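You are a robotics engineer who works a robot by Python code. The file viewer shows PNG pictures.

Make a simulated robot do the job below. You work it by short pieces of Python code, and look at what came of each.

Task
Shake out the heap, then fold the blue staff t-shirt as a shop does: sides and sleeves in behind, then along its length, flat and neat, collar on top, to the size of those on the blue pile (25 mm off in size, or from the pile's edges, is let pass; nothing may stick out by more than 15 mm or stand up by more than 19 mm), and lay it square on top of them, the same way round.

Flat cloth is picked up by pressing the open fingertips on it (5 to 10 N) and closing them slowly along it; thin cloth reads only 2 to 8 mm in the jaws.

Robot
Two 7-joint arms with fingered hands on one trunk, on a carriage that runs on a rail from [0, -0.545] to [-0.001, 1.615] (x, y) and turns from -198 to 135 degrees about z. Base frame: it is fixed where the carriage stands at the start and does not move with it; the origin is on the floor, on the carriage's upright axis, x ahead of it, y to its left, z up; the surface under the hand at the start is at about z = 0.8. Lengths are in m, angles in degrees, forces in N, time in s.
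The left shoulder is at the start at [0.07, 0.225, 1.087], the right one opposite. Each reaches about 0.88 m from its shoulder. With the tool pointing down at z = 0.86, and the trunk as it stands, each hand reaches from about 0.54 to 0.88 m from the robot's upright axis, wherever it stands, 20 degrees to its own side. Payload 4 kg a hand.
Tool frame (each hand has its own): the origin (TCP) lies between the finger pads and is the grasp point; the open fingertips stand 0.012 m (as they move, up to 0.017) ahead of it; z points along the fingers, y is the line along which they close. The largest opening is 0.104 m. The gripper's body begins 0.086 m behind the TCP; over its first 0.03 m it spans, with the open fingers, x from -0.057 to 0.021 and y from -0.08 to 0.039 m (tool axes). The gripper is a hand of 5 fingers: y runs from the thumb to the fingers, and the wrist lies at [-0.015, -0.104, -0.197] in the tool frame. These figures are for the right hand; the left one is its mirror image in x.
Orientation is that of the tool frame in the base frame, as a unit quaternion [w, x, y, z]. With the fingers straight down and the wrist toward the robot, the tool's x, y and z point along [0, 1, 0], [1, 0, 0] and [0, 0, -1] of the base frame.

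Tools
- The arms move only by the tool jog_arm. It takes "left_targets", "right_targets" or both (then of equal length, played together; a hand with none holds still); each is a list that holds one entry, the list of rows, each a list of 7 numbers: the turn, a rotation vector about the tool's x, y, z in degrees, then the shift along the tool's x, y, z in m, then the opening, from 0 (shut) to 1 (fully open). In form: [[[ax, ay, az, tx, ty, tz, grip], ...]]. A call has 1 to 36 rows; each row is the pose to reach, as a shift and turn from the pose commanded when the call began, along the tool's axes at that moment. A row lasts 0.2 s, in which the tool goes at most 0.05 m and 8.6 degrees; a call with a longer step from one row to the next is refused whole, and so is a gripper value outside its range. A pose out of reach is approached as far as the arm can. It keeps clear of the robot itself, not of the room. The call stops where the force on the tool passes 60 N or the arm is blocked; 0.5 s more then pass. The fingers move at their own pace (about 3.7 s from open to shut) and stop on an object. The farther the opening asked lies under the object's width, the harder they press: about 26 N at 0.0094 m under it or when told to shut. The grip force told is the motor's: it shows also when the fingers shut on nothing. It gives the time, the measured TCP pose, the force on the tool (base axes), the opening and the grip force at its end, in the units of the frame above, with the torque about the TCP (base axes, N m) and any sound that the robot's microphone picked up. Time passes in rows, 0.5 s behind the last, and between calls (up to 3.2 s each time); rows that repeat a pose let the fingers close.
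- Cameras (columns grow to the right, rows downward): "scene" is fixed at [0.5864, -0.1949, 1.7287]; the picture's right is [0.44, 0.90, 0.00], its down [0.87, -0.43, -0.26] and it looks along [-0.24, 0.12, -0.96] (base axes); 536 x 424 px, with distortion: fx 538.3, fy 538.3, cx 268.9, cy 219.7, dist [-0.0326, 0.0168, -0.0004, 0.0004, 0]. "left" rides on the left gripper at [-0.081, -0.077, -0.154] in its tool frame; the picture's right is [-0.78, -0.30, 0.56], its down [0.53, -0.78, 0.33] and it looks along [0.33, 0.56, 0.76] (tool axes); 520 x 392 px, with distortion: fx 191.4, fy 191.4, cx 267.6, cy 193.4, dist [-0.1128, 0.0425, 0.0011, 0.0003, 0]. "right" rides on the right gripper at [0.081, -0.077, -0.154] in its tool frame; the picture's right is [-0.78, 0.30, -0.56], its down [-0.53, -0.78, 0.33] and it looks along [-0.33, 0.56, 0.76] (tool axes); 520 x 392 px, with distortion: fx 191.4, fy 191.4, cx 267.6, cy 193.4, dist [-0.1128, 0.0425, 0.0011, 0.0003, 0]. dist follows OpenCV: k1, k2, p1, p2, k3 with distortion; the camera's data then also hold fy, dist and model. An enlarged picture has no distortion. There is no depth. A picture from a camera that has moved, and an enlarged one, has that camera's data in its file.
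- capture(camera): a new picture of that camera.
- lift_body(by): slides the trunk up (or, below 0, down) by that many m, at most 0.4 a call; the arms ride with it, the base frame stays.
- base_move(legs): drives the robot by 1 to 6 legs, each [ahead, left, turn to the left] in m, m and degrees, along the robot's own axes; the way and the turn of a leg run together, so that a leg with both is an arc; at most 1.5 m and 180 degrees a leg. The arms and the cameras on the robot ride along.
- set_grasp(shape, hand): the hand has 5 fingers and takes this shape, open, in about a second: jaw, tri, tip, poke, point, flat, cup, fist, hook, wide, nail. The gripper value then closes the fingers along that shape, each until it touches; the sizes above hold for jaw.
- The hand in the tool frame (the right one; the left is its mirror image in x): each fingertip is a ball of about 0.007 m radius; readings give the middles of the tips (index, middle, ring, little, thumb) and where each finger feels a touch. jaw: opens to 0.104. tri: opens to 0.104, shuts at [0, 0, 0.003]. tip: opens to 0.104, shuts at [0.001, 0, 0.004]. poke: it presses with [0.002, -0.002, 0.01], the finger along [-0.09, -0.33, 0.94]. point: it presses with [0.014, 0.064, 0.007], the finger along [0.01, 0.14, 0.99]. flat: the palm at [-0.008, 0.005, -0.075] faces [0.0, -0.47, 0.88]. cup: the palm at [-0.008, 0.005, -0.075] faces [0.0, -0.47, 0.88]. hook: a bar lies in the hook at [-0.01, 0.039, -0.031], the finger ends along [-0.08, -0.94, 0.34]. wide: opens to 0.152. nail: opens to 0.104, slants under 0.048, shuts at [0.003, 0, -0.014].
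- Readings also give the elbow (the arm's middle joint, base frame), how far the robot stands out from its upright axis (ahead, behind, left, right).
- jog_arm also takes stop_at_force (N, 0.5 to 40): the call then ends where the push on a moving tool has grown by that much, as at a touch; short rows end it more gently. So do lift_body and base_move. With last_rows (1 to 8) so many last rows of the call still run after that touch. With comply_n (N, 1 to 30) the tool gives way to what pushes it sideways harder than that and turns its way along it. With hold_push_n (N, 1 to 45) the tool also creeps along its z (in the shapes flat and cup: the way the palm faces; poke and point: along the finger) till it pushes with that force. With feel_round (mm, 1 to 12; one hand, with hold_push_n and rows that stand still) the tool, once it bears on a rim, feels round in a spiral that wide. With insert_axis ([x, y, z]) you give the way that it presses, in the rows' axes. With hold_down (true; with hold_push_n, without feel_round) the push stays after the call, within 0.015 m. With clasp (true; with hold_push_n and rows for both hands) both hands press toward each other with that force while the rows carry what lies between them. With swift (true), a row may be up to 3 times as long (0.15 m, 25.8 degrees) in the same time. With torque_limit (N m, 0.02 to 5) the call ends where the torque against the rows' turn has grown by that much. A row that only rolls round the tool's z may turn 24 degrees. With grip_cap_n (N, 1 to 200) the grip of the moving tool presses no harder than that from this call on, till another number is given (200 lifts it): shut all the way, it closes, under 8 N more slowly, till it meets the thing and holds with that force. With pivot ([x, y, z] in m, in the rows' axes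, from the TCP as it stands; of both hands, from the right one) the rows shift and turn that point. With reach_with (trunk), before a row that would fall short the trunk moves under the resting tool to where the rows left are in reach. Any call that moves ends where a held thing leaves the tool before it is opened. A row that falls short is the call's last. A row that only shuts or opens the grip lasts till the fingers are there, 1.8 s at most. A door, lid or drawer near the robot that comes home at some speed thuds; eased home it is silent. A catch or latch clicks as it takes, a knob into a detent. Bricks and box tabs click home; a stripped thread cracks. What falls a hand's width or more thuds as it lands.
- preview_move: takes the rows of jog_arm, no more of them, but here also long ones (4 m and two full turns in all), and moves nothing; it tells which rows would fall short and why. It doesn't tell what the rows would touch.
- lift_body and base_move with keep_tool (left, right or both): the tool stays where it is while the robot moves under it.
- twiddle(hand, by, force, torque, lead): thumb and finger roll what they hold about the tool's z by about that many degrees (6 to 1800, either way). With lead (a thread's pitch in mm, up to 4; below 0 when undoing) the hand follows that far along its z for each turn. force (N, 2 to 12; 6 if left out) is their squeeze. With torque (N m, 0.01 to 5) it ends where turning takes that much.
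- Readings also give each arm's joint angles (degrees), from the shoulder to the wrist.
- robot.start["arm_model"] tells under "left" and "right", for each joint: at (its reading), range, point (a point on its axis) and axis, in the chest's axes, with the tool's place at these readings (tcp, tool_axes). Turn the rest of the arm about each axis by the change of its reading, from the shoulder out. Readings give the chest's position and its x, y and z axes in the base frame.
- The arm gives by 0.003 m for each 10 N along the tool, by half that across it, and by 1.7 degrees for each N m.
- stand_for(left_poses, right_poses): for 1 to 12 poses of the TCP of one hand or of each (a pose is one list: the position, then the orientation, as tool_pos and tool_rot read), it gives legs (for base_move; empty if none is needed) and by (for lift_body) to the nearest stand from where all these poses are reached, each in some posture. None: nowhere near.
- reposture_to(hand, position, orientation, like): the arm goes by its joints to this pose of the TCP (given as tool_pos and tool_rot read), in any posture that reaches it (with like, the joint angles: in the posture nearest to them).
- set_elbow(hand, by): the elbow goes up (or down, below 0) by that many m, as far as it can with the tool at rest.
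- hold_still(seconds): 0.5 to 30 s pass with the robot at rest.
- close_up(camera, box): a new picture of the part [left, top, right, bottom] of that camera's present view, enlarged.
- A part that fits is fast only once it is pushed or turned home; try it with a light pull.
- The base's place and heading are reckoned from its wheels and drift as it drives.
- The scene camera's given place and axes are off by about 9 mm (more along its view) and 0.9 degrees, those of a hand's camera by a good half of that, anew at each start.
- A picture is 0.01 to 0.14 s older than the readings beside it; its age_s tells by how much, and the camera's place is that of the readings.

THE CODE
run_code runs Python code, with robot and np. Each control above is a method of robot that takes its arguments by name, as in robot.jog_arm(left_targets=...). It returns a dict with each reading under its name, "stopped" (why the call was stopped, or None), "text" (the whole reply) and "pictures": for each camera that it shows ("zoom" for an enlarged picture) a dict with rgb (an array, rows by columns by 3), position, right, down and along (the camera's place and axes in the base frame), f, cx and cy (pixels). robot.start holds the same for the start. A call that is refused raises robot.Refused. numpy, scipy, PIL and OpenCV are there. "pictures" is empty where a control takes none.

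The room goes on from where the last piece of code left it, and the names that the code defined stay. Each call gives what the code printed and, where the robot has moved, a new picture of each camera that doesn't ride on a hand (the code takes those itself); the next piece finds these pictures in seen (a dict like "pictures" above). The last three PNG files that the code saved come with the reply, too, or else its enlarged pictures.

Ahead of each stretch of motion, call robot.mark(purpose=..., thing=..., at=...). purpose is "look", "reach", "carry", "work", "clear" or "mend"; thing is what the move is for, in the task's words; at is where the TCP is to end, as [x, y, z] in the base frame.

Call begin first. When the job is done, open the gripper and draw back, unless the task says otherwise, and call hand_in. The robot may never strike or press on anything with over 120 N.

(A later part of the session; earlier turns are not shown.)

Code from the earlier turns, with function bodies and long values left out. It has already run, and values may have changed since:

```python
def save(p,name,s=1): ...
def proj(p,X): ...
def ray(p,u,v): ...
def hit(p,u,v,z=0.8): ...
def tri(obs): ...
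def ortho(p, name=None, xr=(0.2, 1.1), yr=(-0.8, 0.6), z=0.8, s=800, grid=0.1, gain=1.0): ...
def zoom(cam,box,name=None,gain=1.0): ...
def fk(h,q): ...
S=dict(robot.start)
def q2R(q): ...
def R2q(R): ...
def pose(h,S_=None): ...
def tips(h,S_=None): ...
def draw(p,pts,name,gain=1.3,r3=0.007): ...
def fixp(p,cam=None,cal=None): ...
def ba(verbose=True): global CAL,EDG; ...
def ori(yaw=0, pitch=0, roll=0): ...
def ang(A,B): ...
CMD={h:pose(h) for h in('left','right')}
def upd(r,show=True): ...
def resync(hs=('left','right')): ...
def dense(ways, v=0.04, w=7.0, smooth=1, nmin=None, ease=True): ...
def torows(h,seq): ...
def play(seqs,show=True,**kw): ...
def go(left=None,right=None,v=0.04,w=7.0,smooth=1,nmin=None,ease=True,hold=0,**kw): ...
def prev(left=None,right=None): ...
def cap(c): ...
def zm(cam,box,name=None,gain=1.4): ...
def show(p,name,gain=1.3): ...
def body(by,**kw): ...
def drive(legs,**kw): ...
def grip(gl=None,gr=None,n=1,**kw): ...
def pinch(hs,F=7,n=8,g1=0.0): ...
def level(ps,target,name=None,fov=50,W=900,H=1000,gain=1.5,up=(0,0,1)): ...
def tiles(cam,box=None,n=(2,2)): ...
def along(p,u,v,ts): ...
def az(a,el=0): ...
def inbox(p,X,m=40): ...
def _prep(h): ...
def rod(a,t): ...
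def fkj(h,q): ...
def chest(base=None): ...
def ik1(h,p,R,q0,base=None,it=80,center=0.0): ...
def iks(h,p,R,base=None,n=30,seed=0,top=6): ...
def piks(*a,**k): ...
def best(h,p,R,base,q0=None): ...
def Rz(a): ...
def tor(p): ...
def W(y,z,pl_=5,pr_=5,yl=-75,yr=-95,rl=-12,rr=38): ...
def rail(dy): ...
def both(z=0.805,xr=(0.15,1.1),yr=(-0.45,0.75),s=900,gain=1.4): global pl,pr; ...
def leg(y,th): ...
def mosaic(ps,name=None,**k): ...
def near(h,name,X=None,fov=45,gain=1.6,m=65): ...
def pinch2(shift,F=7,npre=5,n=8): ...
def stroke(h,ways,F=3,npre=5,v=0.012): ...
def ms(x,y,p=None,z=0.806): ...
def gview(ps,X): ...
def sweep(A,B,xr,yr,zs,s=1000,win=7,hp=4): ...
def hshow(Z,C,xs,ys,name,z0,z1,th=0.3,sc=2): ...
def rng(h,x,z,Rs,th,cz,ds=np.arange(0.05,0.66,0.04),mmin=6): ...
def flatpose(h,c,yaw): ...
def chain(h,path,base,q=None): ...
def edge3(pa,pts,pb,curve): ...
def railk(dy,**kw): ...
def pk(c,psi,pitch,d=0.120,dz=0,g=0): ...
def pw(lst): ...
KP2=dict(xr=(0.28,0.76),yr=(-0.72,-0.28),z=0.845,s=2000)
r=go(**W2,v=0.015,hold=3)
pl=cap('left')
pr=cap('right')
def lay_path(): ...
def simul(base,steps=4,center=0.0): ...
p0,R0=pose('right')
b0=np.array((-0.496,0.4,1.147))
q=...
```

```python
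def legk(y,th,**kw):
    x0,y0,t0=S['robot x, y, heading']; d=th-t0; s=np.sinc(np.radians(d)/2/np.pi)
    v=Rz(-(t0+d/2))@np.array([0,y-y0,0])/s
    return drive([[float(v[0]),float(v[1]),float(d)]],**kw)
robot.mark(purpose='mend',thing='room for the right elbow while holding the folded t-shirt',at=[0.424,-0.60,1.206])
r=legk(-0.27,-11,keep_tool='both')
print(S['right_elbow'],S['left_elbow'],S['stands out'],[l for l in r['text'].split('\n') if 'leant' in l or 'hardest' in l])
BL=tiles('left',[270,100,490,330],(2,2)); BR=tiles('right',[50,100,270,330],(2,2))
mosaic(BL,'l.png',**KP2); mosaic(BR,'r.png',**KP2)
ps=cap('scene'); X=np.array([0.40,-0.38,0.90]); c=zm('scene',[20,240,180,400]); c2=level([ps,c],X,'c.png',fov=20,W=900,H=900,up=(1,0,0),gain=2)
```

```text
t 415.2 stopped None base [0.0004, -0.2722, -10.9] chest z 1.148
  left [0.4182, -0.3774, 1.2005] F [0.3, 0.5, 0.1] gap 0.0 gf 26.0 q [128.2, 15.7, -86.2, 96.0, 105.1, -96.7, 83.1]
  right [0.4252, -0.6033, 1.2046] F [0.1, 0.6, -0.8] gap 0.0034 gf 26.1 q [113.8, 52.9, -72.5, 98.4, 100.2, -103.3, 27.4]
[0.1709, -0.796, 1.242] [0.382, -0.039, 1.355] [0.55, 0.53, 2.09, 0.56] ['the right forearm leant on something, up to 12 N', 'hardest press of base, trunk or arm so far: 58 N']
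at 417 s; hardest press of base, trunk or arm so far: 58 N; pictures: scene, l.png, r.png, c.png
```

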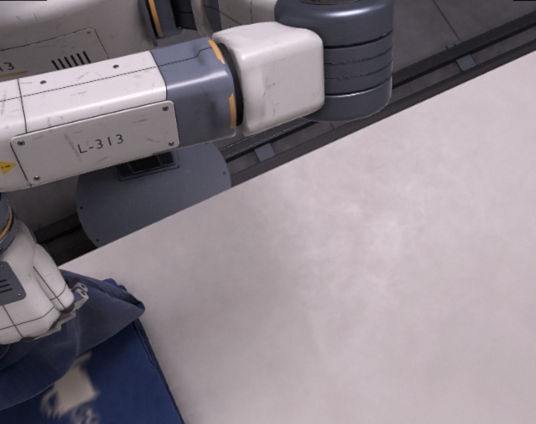

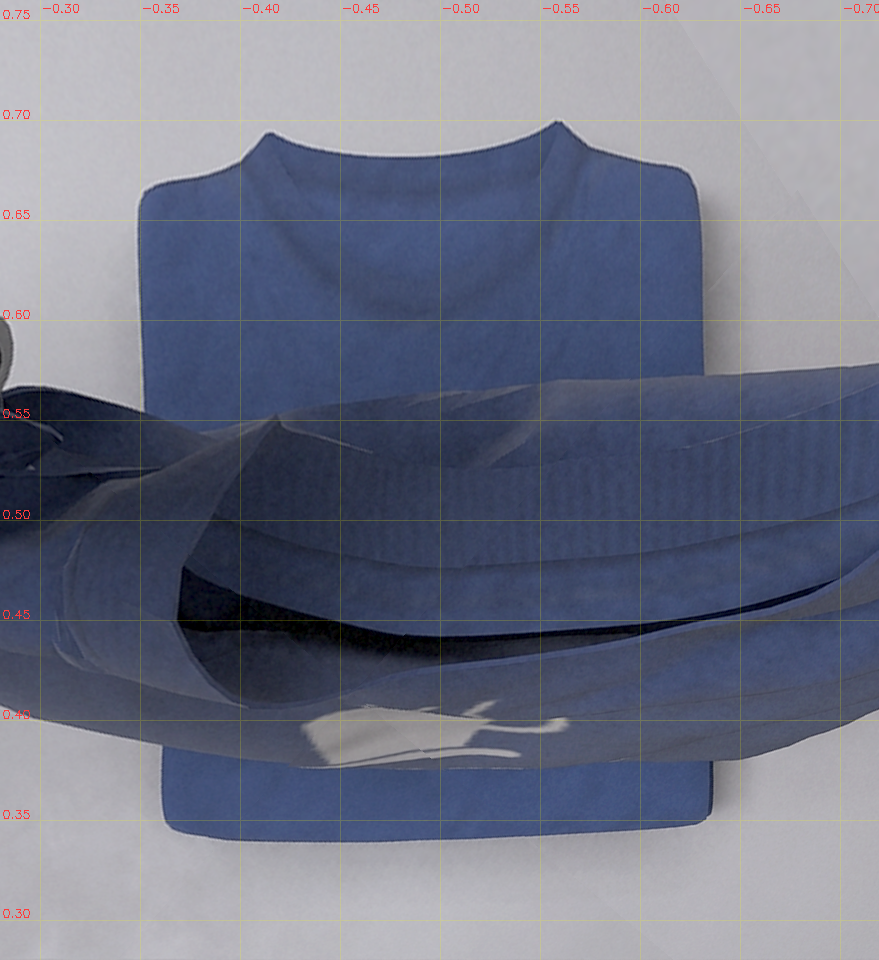

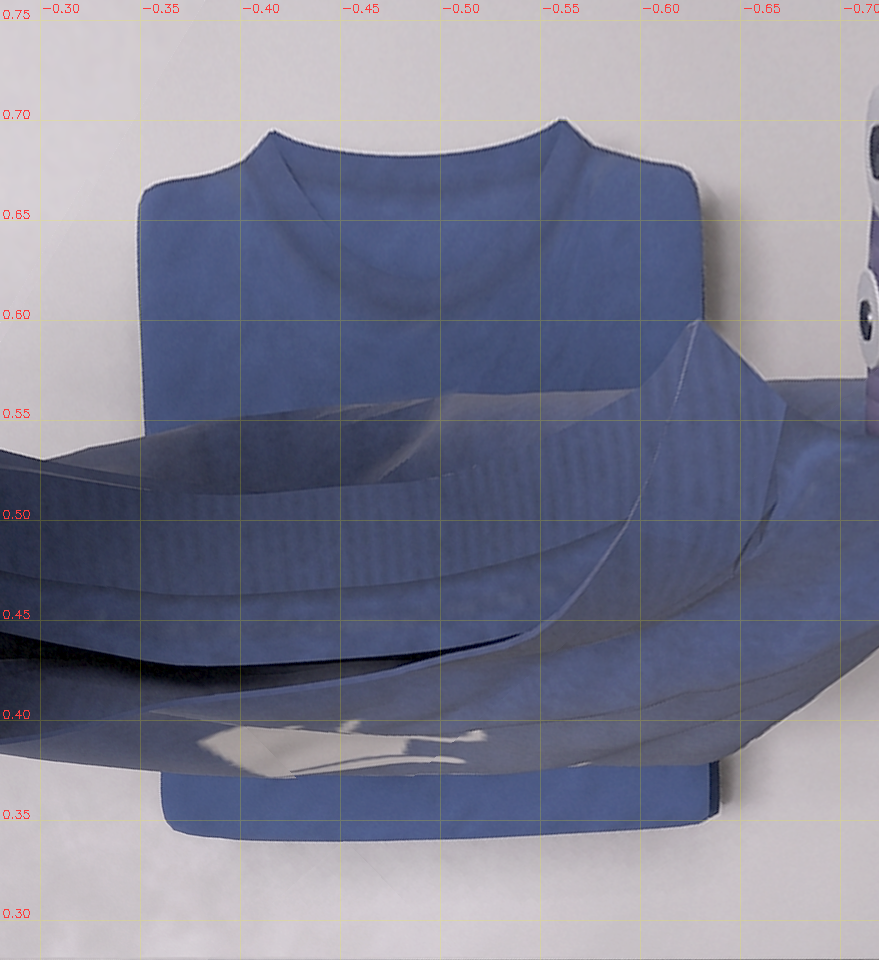

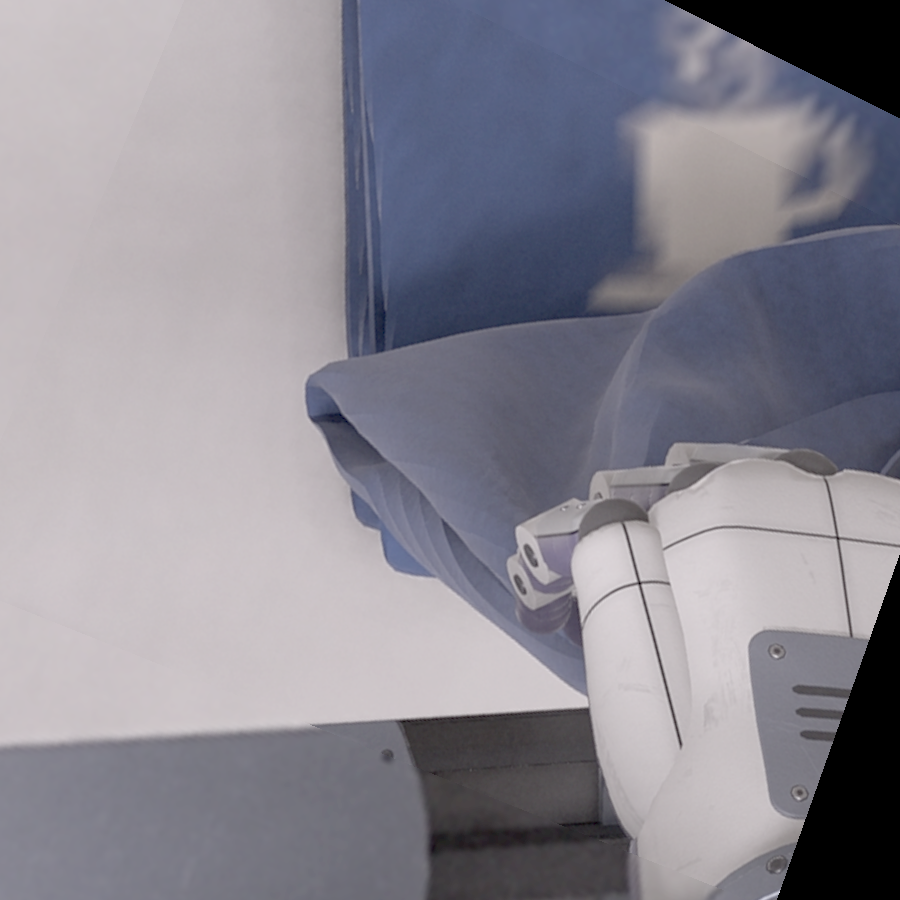

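```python
print(hit(c2,307,395,0.912).round(4))
W2=pw([((0.385,-0.499,1.197),1.7,-15,0.120,-0.005),((0.355,-0.504,1.185),1.6,-16,0.122,-0.007)])
prev(**W2)
robot.mark(purpose='carry',thing='folded t-shirt',at=[0.358,-0.626,1.192])
r=go(**W2,v=0.012,hold=3)
print(S['right_elbow'],S['left_elbow'])
ps=cap('scene'); X=np.array([0.36,-0.38,0.90]); c=zm('scene',[20,230,180,390]); c2=level([ps,c],X,'c.png',fov=20,W=900,H=900,up=(1,0,0),gain=2)
b=near('left','b.png',np.array([0.36,-0.49,1.0]),fov=75,m=110,gain=1.8)
a=near('right','a.png',np.array([0.36,-0.51,1.0]),fov=75,m=110,gain=1.8)
```

```text
[ 0.4237 -0.3282  0.912 ]
every row is in reach
left fingertips at the last pose, as now bent (base frame): [[0.358, -0.395, 1.17], [0.357, -0.371, 1.174], [0.357, -0.356, 1.178], [0.365, -0.342, 1.189], [0.345, -0.392, 1.178]]
right fingertips at the last pose, as now bent (base frame): [[0.367, -0.623, 1.185], [0.367, -0.636, 1.187], [0.366, -0.653, 1.19], [0.374, -0.667, 1.202], [0.356, -0.629, 1.193]]
t 419.1 stopped None base [0.0004, -0.2723, -10.9] chest z 1.148
  left [0.3513, -0.3823, 1.1778] F [0.0, 0.2, 0.1] gap 0.0 gf 26.2 q [128.9, 13.9, -83.6, 104.8, 109.4, -96.2, 94.5]
  right [0.3581, -0.6266, 1.1917] F [0.5, 0.5, -0.3] gap 0.0034 gf 25.9 q [113.5, 63.3, -69.3, 109.0, 105.1, -106.0, 29.2]
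[0.119, -0.822, 1.222] [0.379, -0.05, 1.36]
at 420 s; hardest press of base, trunk or arm so far: 58 N; pictures: scene, c.png, b.png, a.png
```

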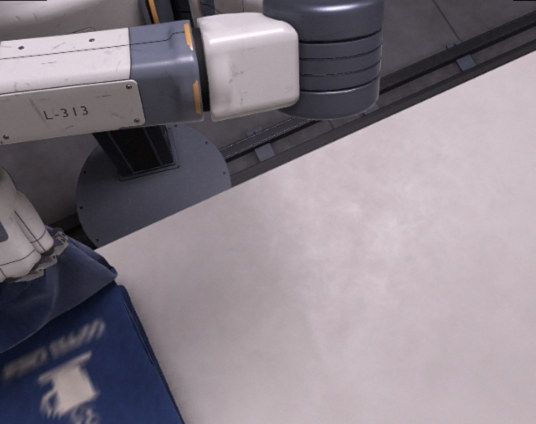

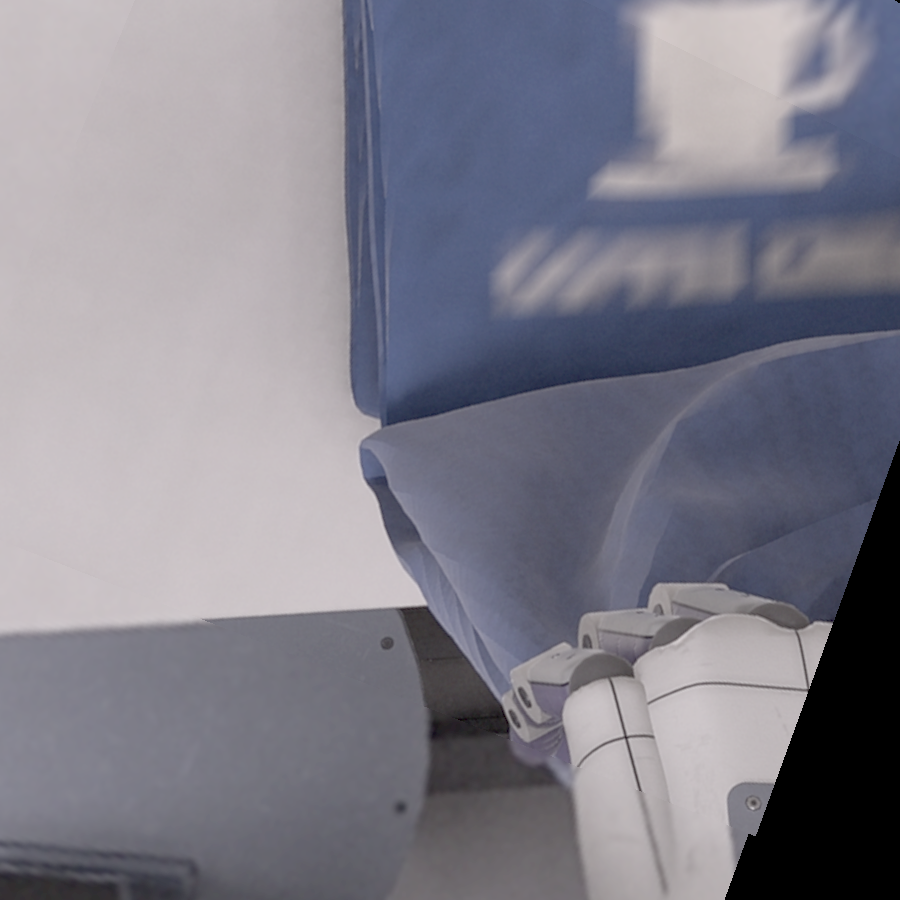

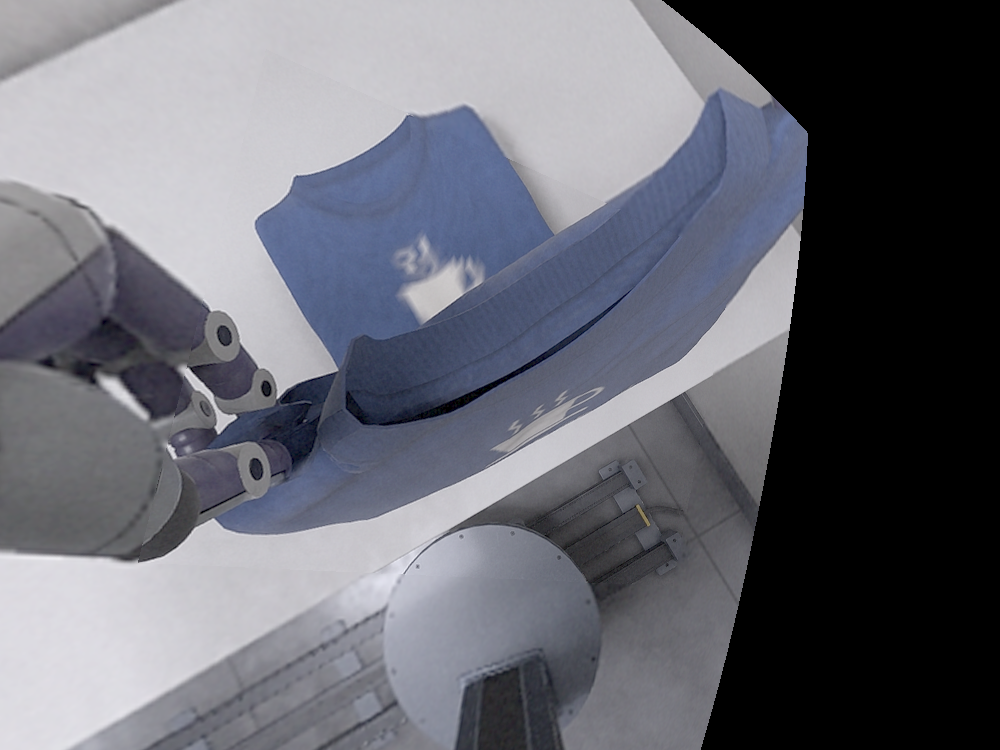

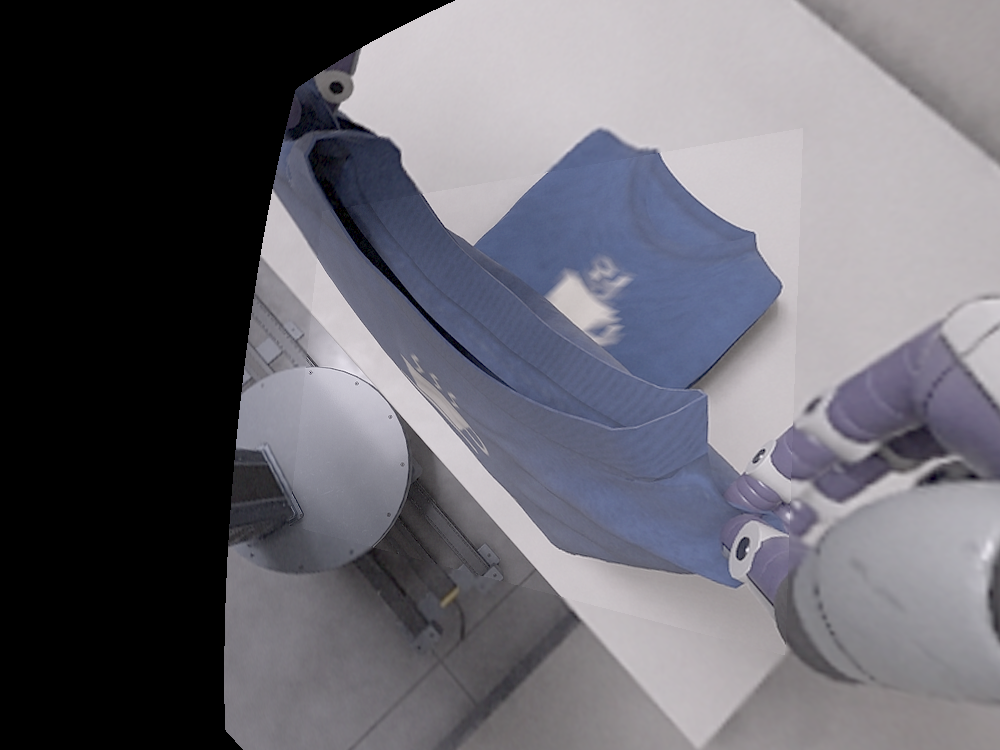

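```python
for z in (0.875,0.89,0.905): print(z,hit(c2,360,455,z).round(4))
print(hit(c2,386,380,0.848).round(4))
print('tips',tri([(b,355,337),(a,398,148)])[0].round(4),tri([(b,721,90),(a,702,391)])[0].round(4),tri([(b,683,358),(a,555,547)])[0].round(4))
```

```text
0.875 [ 0.3533 -0.3522  0.875 ]
0.89 [ 0.3572 -0.3496  0.89  ]
0.905 [ 0.3612 -0.3471  0.905 ]
[ 0.3742 -0.3667  0.848 ]
tips [ 0.3712 -0.4368  1.1754] [ 0.3777 -0.5845  1.2019] [ 0.3051 -0.6349  0.9456]
at 420 s; hardest press of base, trunk or arm so far: 58 N; pictures: none, as the robot has not moved
```

```python
W3=pw([((0.356,-0.511,1.180),1.2,-16,0.122,-0.007),((0.358,-0.511,1.165),1.2,-16,0.122,-0.007),((0.374,-0.511,1.143),1.4,-16,0.122,-0.007),((0.44,-0.507,1.085),2.2,-18,0.122,-0.005),((0.51,-0.503,1.017),2.8,-21,0.122,-0.004)])
prev(**W3)
robot.mark(purpose='carry',thing='folded t-shirt (lay on the pile)',at=[0.516,-0.625,1.02])
r=go(**W3,v=0.014)
print(S['right_elbow'],S['left_elbow'])
BL=tiles('left',[270,100,500,380],(2,2)); BR=tiles('right',[30,100,270,380],(2,2))
KP3=dict(KP2,z=0.868)
mosaic(BL,'l.png',**KP3); mosaic(BR,'r.png',**KP3)
ps=cap('scene'); X=np.array([0.42,-0.38,0.88]); c=zm('scene',[20,230,200,410]); c2=level([ps,c],X,'c.png',fov=20,W=900,H=900,up=(1,0,0),gain=2)
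```

```text
every row is in reach
left fingertips at the last pose, as now bent (base frame): [[0.51, -0.394, 1.005], [0.508, -0.37, 1.009], [0.509, -0.355, 1.012], [0.517, -0.341, 1.023], [0.498, -0.391, 1.014]]
right fingertips at the last pose, as now bent (base frame): [[0.524, -0.622, 1.014], [0.524, -0.635, 1.016], [0.525, -0.652, 1.019], [0.533, -0.666, 1.031], [0.514, -0.627, 1.022]]
t 424.5 stopped None base [0.0004, -0.2723, -10.9] chest z 1.1483
  left [0.5033, -0.3816, 1.0127] F [0.0, 0.2, 0.7] gap 0.0 gf 26.1 q [109.1, 16.4, -99.3, 93.3, 92.1, -82.2, 79.2]
  right [0.5158, -0.6255, 1.0213] F [0.1, 0.6, -0.2] gap 0.0034 gf 26.5 q [94.7, 48.6, -80.9, 89.5, 87.9, -87.5, 18.4]
[0.213, -0.786, 1.171] [0.436, -0.046, 1.254]
at 429 s; hardest press of base, trunk or arm so far: 58 N; pictures: scene, l.png, r.png, c.png
```

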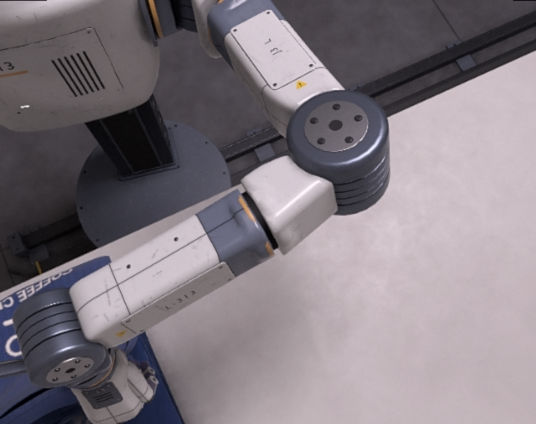

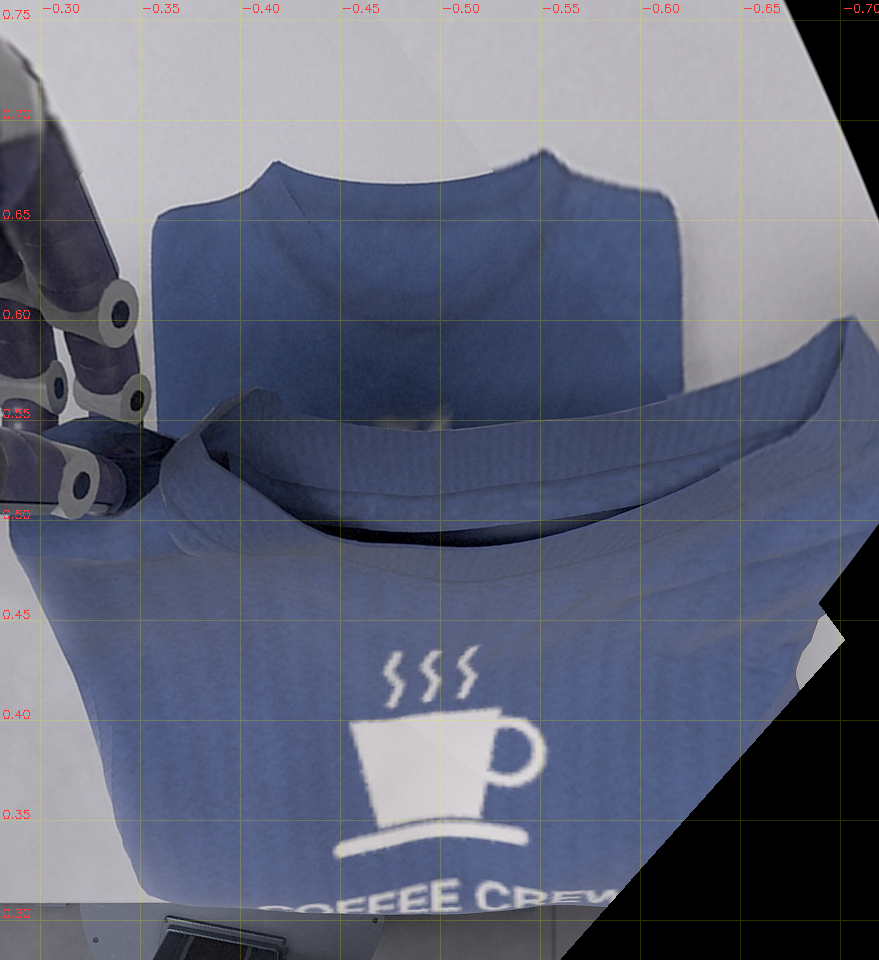

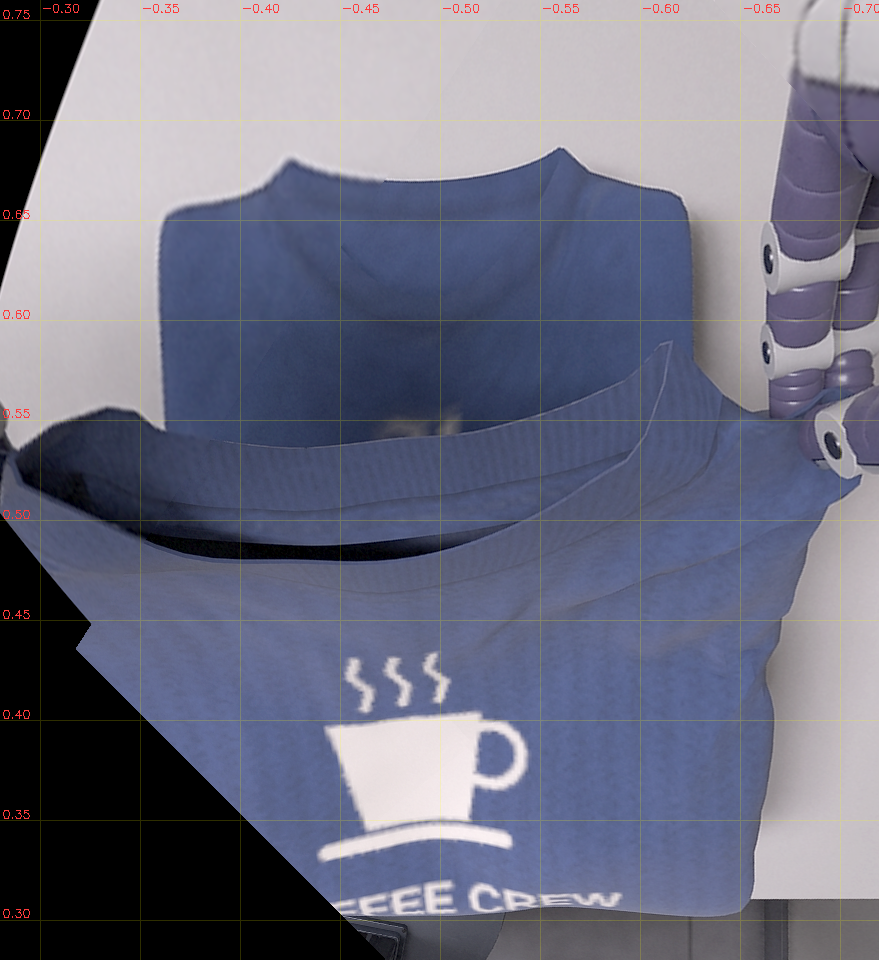

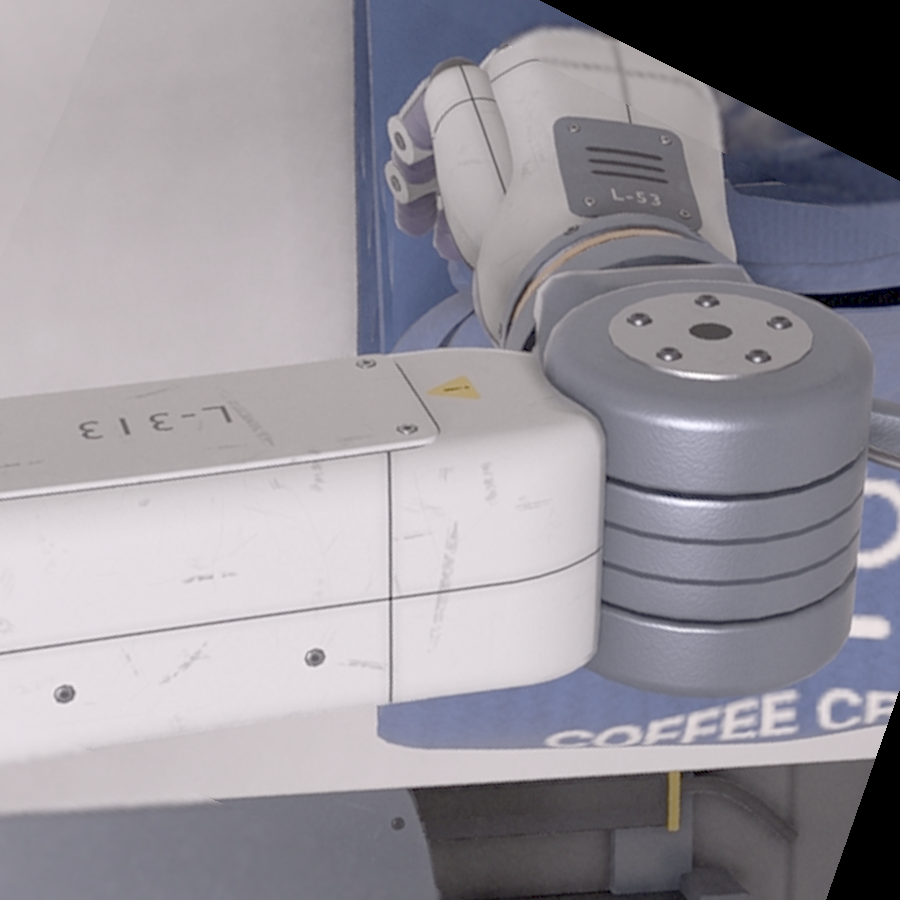

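```python
W4=pw([((0.575,-0.498,0.955),3.3,-23,0.122,-0.002),((0.620,-0.495,0.908),3.6,-25,0.122,0)])
prev(**W4)
robot.mark(purpose='carry',thing='folded t-shirt (lay on the pile)',at=[0.628,-0.617,0.908])
r=go(**W4,v=0.014)
print(S['right_elbow'],S['left_elbow'])
BL=tiles('left',[230,100,520,392],(2,2)); BR=tiles('right',[0,100,290,392],(2,2))
mosaic(BL,'l.png',**KP3); mosaic(BR,'r.png',**KP3)
A=tiles('scene',[0,230,220,424],(2,2)); mosaic(A,'m.png',**KP3)
```

```text
every row is in reach
left fingertips at the last pose, as now bent (base frame): [[0.618, -0.385, 0.899], [0.616, -0.362, 0.903], [0.617, -0.347, 0.907], [0.626, -0.333, 0.917], [0.606, -0.383, 0.909]]
right fingertips at the last pose, as now bent (base frame): [[0.635, -0.614, 0.901], [0.636, -0.627, 0.903], [0.637, -0.644, 0.906], [0.646, -0.657, 0.918], [0.626, -0.62, 0.91]]
t 432.1 stopped None base [0.0004, -0.2723, -10.9] chest z 1.1481
  left [0.612, -0.3733, 0.9078] F [-0.2, 0.2, 0.7] gap 0.0 gf 26.0 q [95.6, 11.6, -103.1, 67.2, 89.1, -74.8, 60.3]
  right [0.6279, -0.6172, 0.9082] F [0.0, 0.3, 0.0] gap 0.0034 gf 26.1 q [86.0, 27.1, -84.6, 53.3, 84.3, -78.7, 2.4]
[0.305, -0.697, 1.128] [0.451, -0.077, 1.176]
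at 432 s; hardest press of base, trunk or arm so far: 58 N; pictures: scene, l.png, r.png, m.png
```

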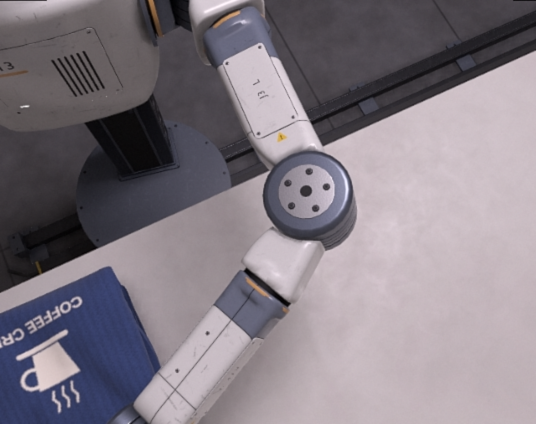

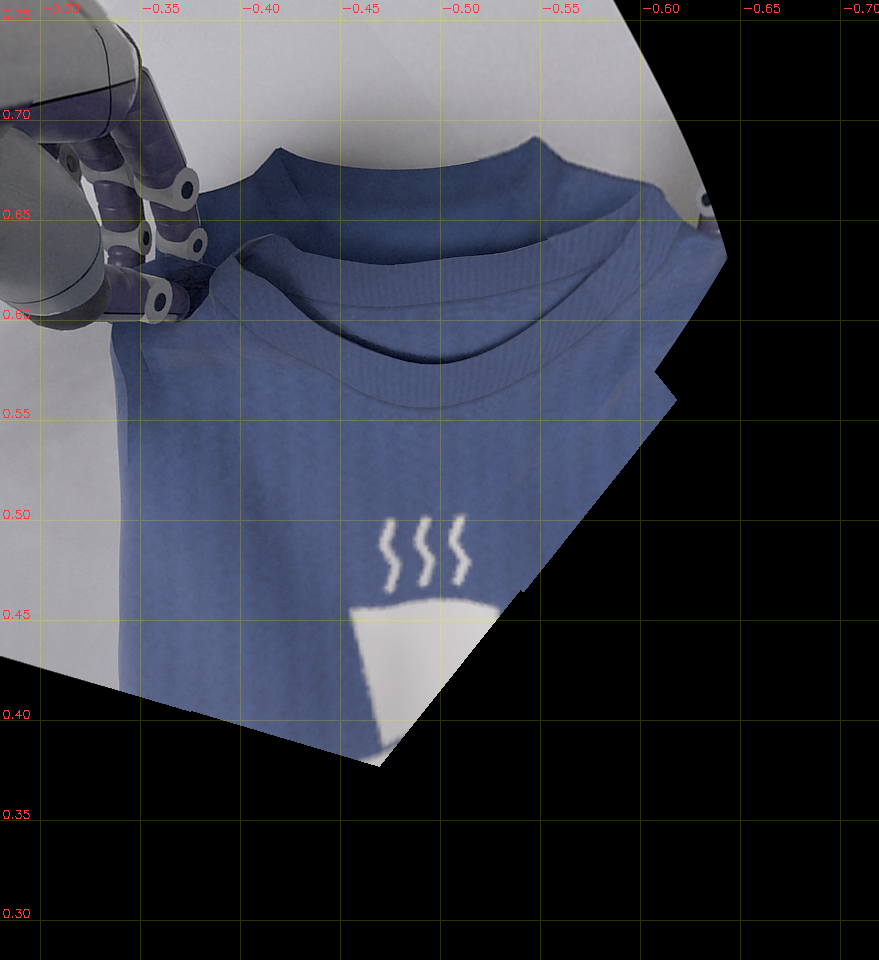

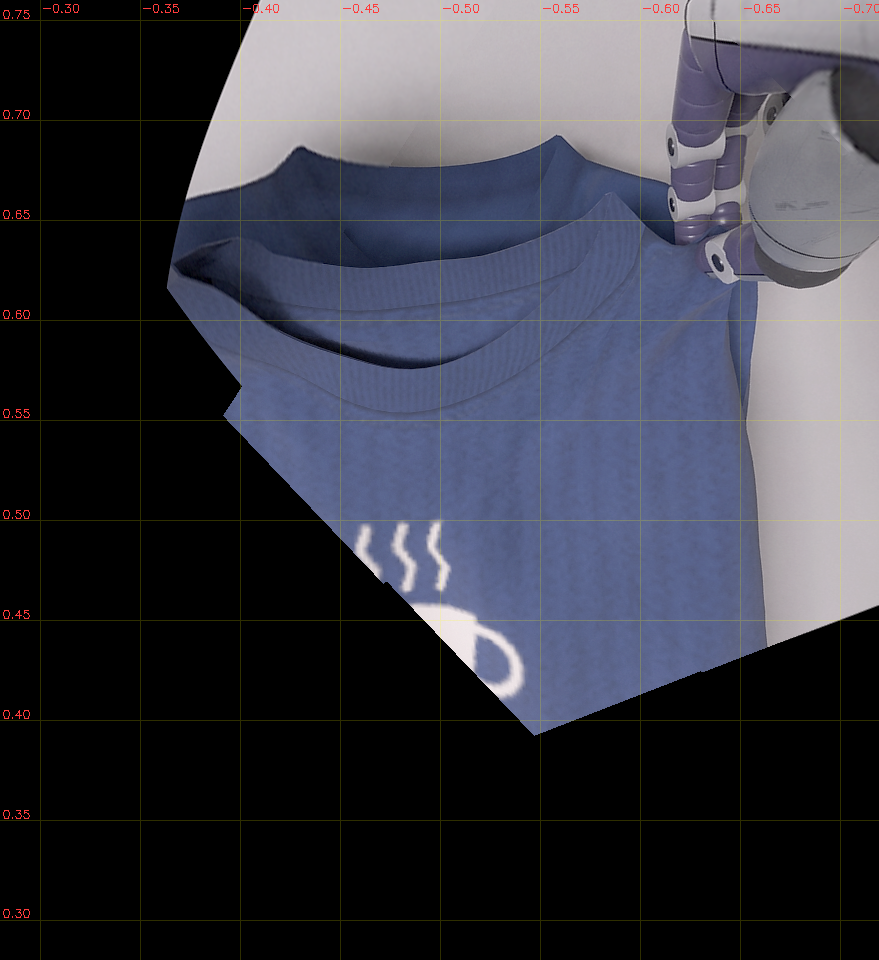

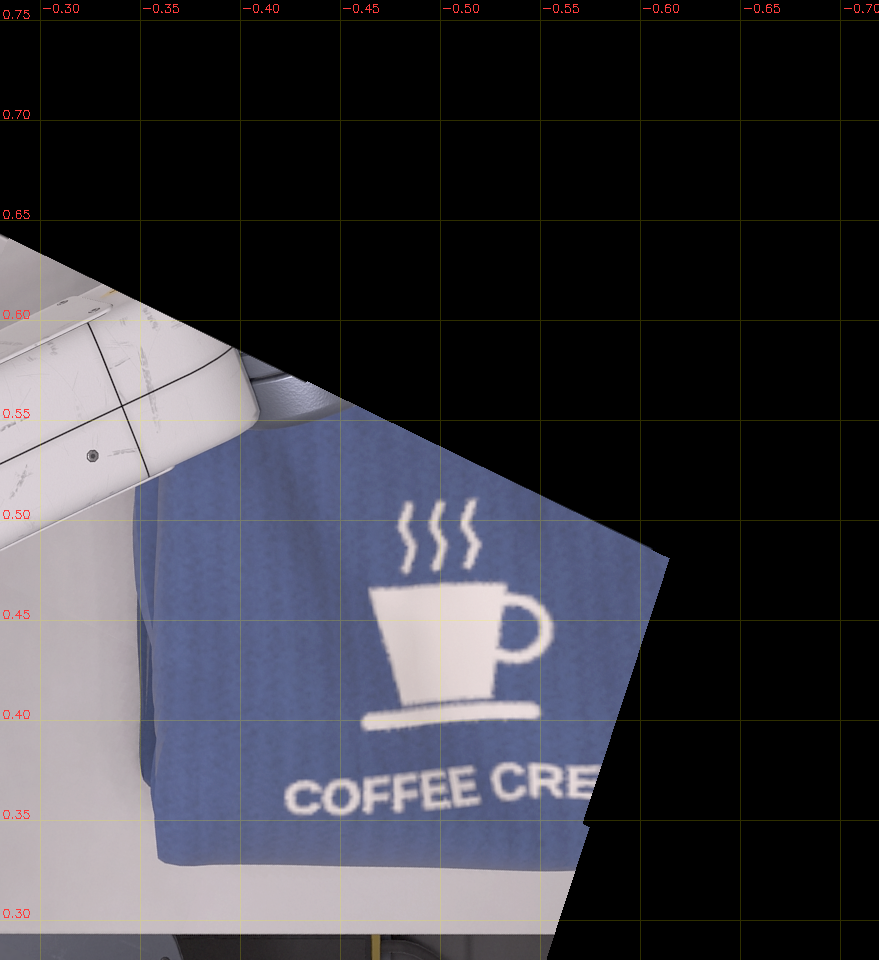

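```python
W5=pw([((0.638,-0.491,0.893),3.2,-26,0.121,0),((0.648,-0.489,0.878),3.0,-27,0.120,0)])
robot.mark(purpose='carry',thing='folded t-shirt (lay on the pile)',at=[0.654,-0.609,0.878])
r=go(**W5,v=0.008)
BL=tiles('left',[230,100,520,392],(2,2)); BR=tiles('right',[0,100,290,392],(2,2))
KP3=dict(KP2,z=0.875)
mosaic(BL,'l.png',**KP3); mosaic(BR,'r.png',**KP3)
A=tiles('scene',[0,230,220,424],(2,2)); mosaic(A,'m.png',**KP3)
```

```text
t 434.5 stopped None base [0.0004, -0.2723, -10.9] chest z 1.1487
  left [0.6403, -0.3697, 0.8792] F [-1.7, 0.2, 4.2] gap 0.0 gf 26.0 q [91.6, 7.8, -103.6, 54.8, 91.2, -73.5, 50.7]
  right [0.6537, -0.6091, 0.8794] F [-0.7, -0.1, 0.7] gap 0.0034 gf 26.3 q [84.2, 17.0, -84.3, 35.6, 84.2, -77.6, -4.8]
at 435 s; hardest press of base, trunk or arm so far: 58 N; pictures: scene, l.png, r.png, m.png
```

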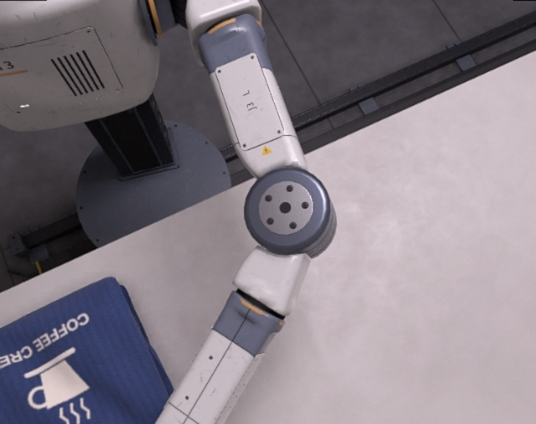

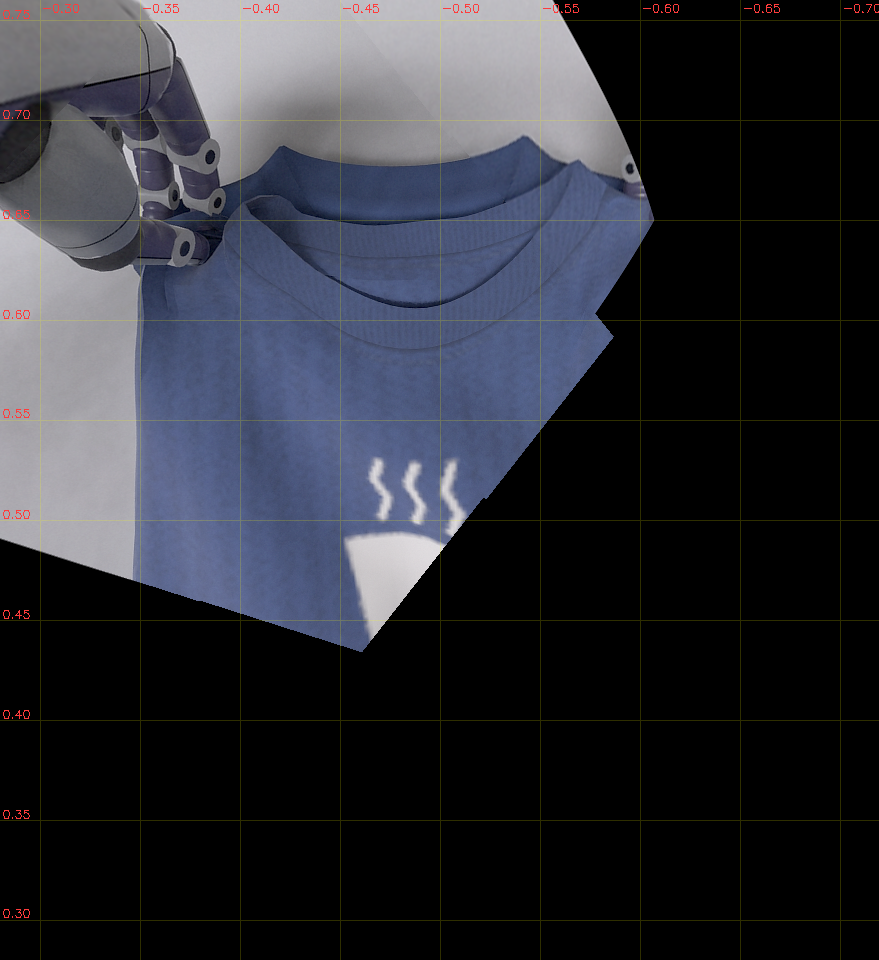

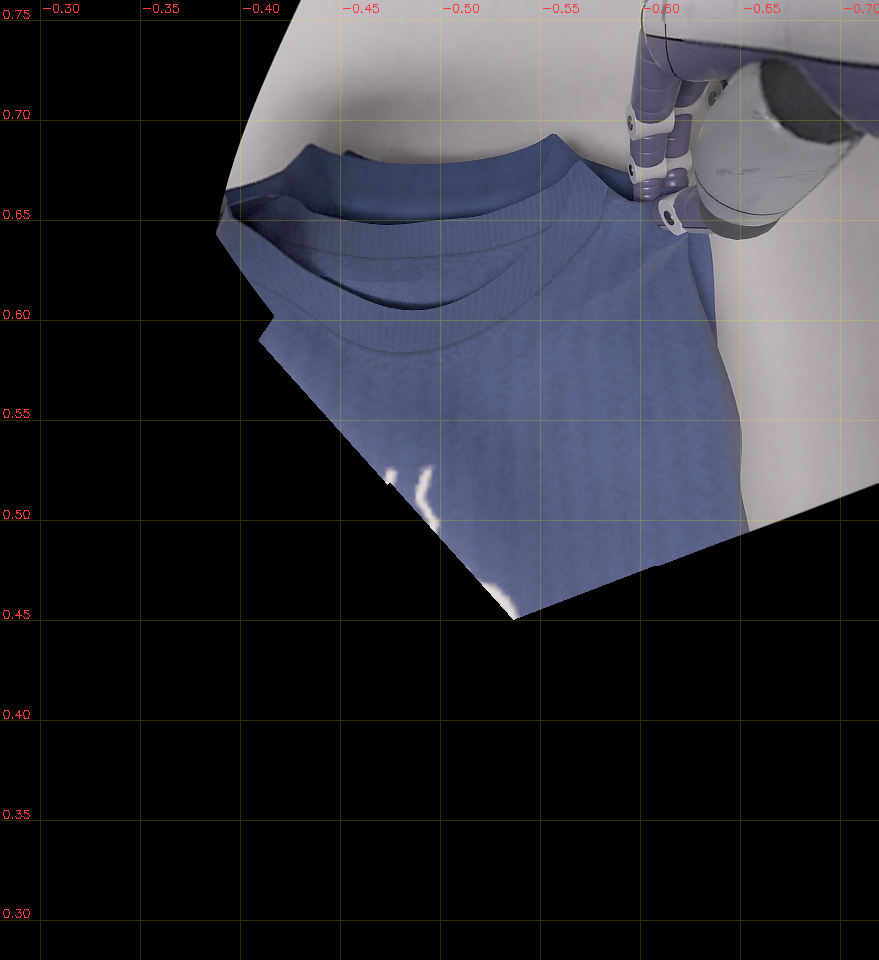

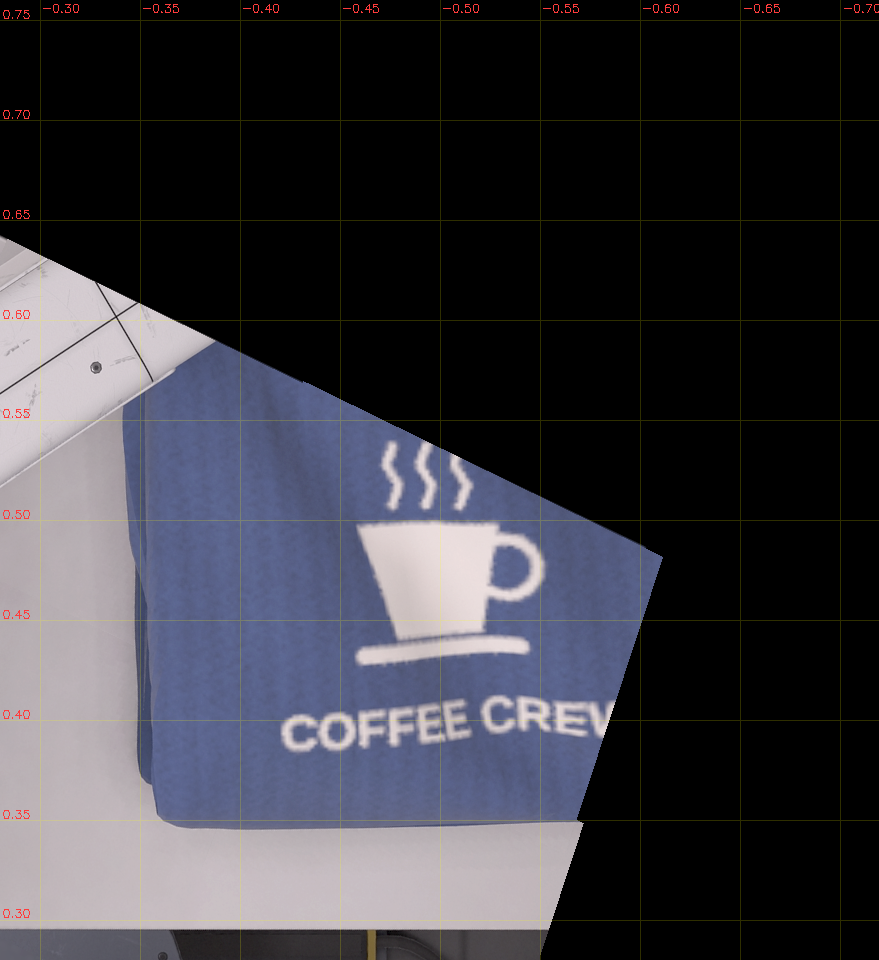

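```python
robot.mark(purpose='clear',thing='folded t-shirt',at=[0.665,-0.605,0.95])
pL,RL=CMD['left']; pR,RR=CMD['right']
r=go(left=[(pL+[0.002,0,0.008],RL,.28)],right=[(pR+[0.002,0,0.007],RR,.28)],v=0.005,ease=False,hold=2)
r=go(left=[(pL+[0.008,0,0.035],ori(-8,-22),.32),(pL+[0.012,-0.012,0.075],ori(-5,-10),.32)],right=[(pR+[0.008,0,0.035],ori(12,-22),.32),(pR+[0.012,0.012,0.075],ori(8,-10),.32)],v=0.02)
BL=tiles('left',[230,100,520,392],(3,3)); BR=tiles('right',[0,100,290,392],(3,3))
mosaic(BL,'l.png',**KP3); mosaic(BR,'r.png',**KP3)
A=tiles('scene',[0,230,220,424],(2,2)); mosaic(A,'m.png',**KP3)
```

```text
t 435.8 stopped None base [0.0004, -0.2723, -10.9] chest z 1.1487
  left [0.6439, -0.3694, 0.886] F [0.2, 0.9, 1.0] gap 0.0291 gf 0.1 q [92.1, 7.6, -103.1, 54.0, 91.3, -74.2, 50.1]
  right [0.6564, -0.6095, 0.8859] F [0.2, 0.3, -0.1] gap 0.0273 gf 0.0 q [84.8, 16.6, -84.1, 34.7, 84.2, -78.1, -5.2]
t 437.5 stopped None base [0.0004, -0.2723, -10.9] chest z 1.1477
  left [0.6529, -0.3815, 0.9534] F [0.0, 0.2, 0.4] gap 0.0328 gf 0.1 q [101.8, 11.9, -106.4, 71.3, 80.0, -69.4, 69.4]
  right [0.666, -0.5973, 0.9539] F [0.5, 0.0, 0.2] gap 0.0328 gf 0.1 q [89.0, 30.4, -84.3, 61.7, 81.2, -67.7, 12.9]
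at 438 s; hardest press of base, trunk or arm so far: 58 N; pictures: scene, l.png, r.png, m.png
```

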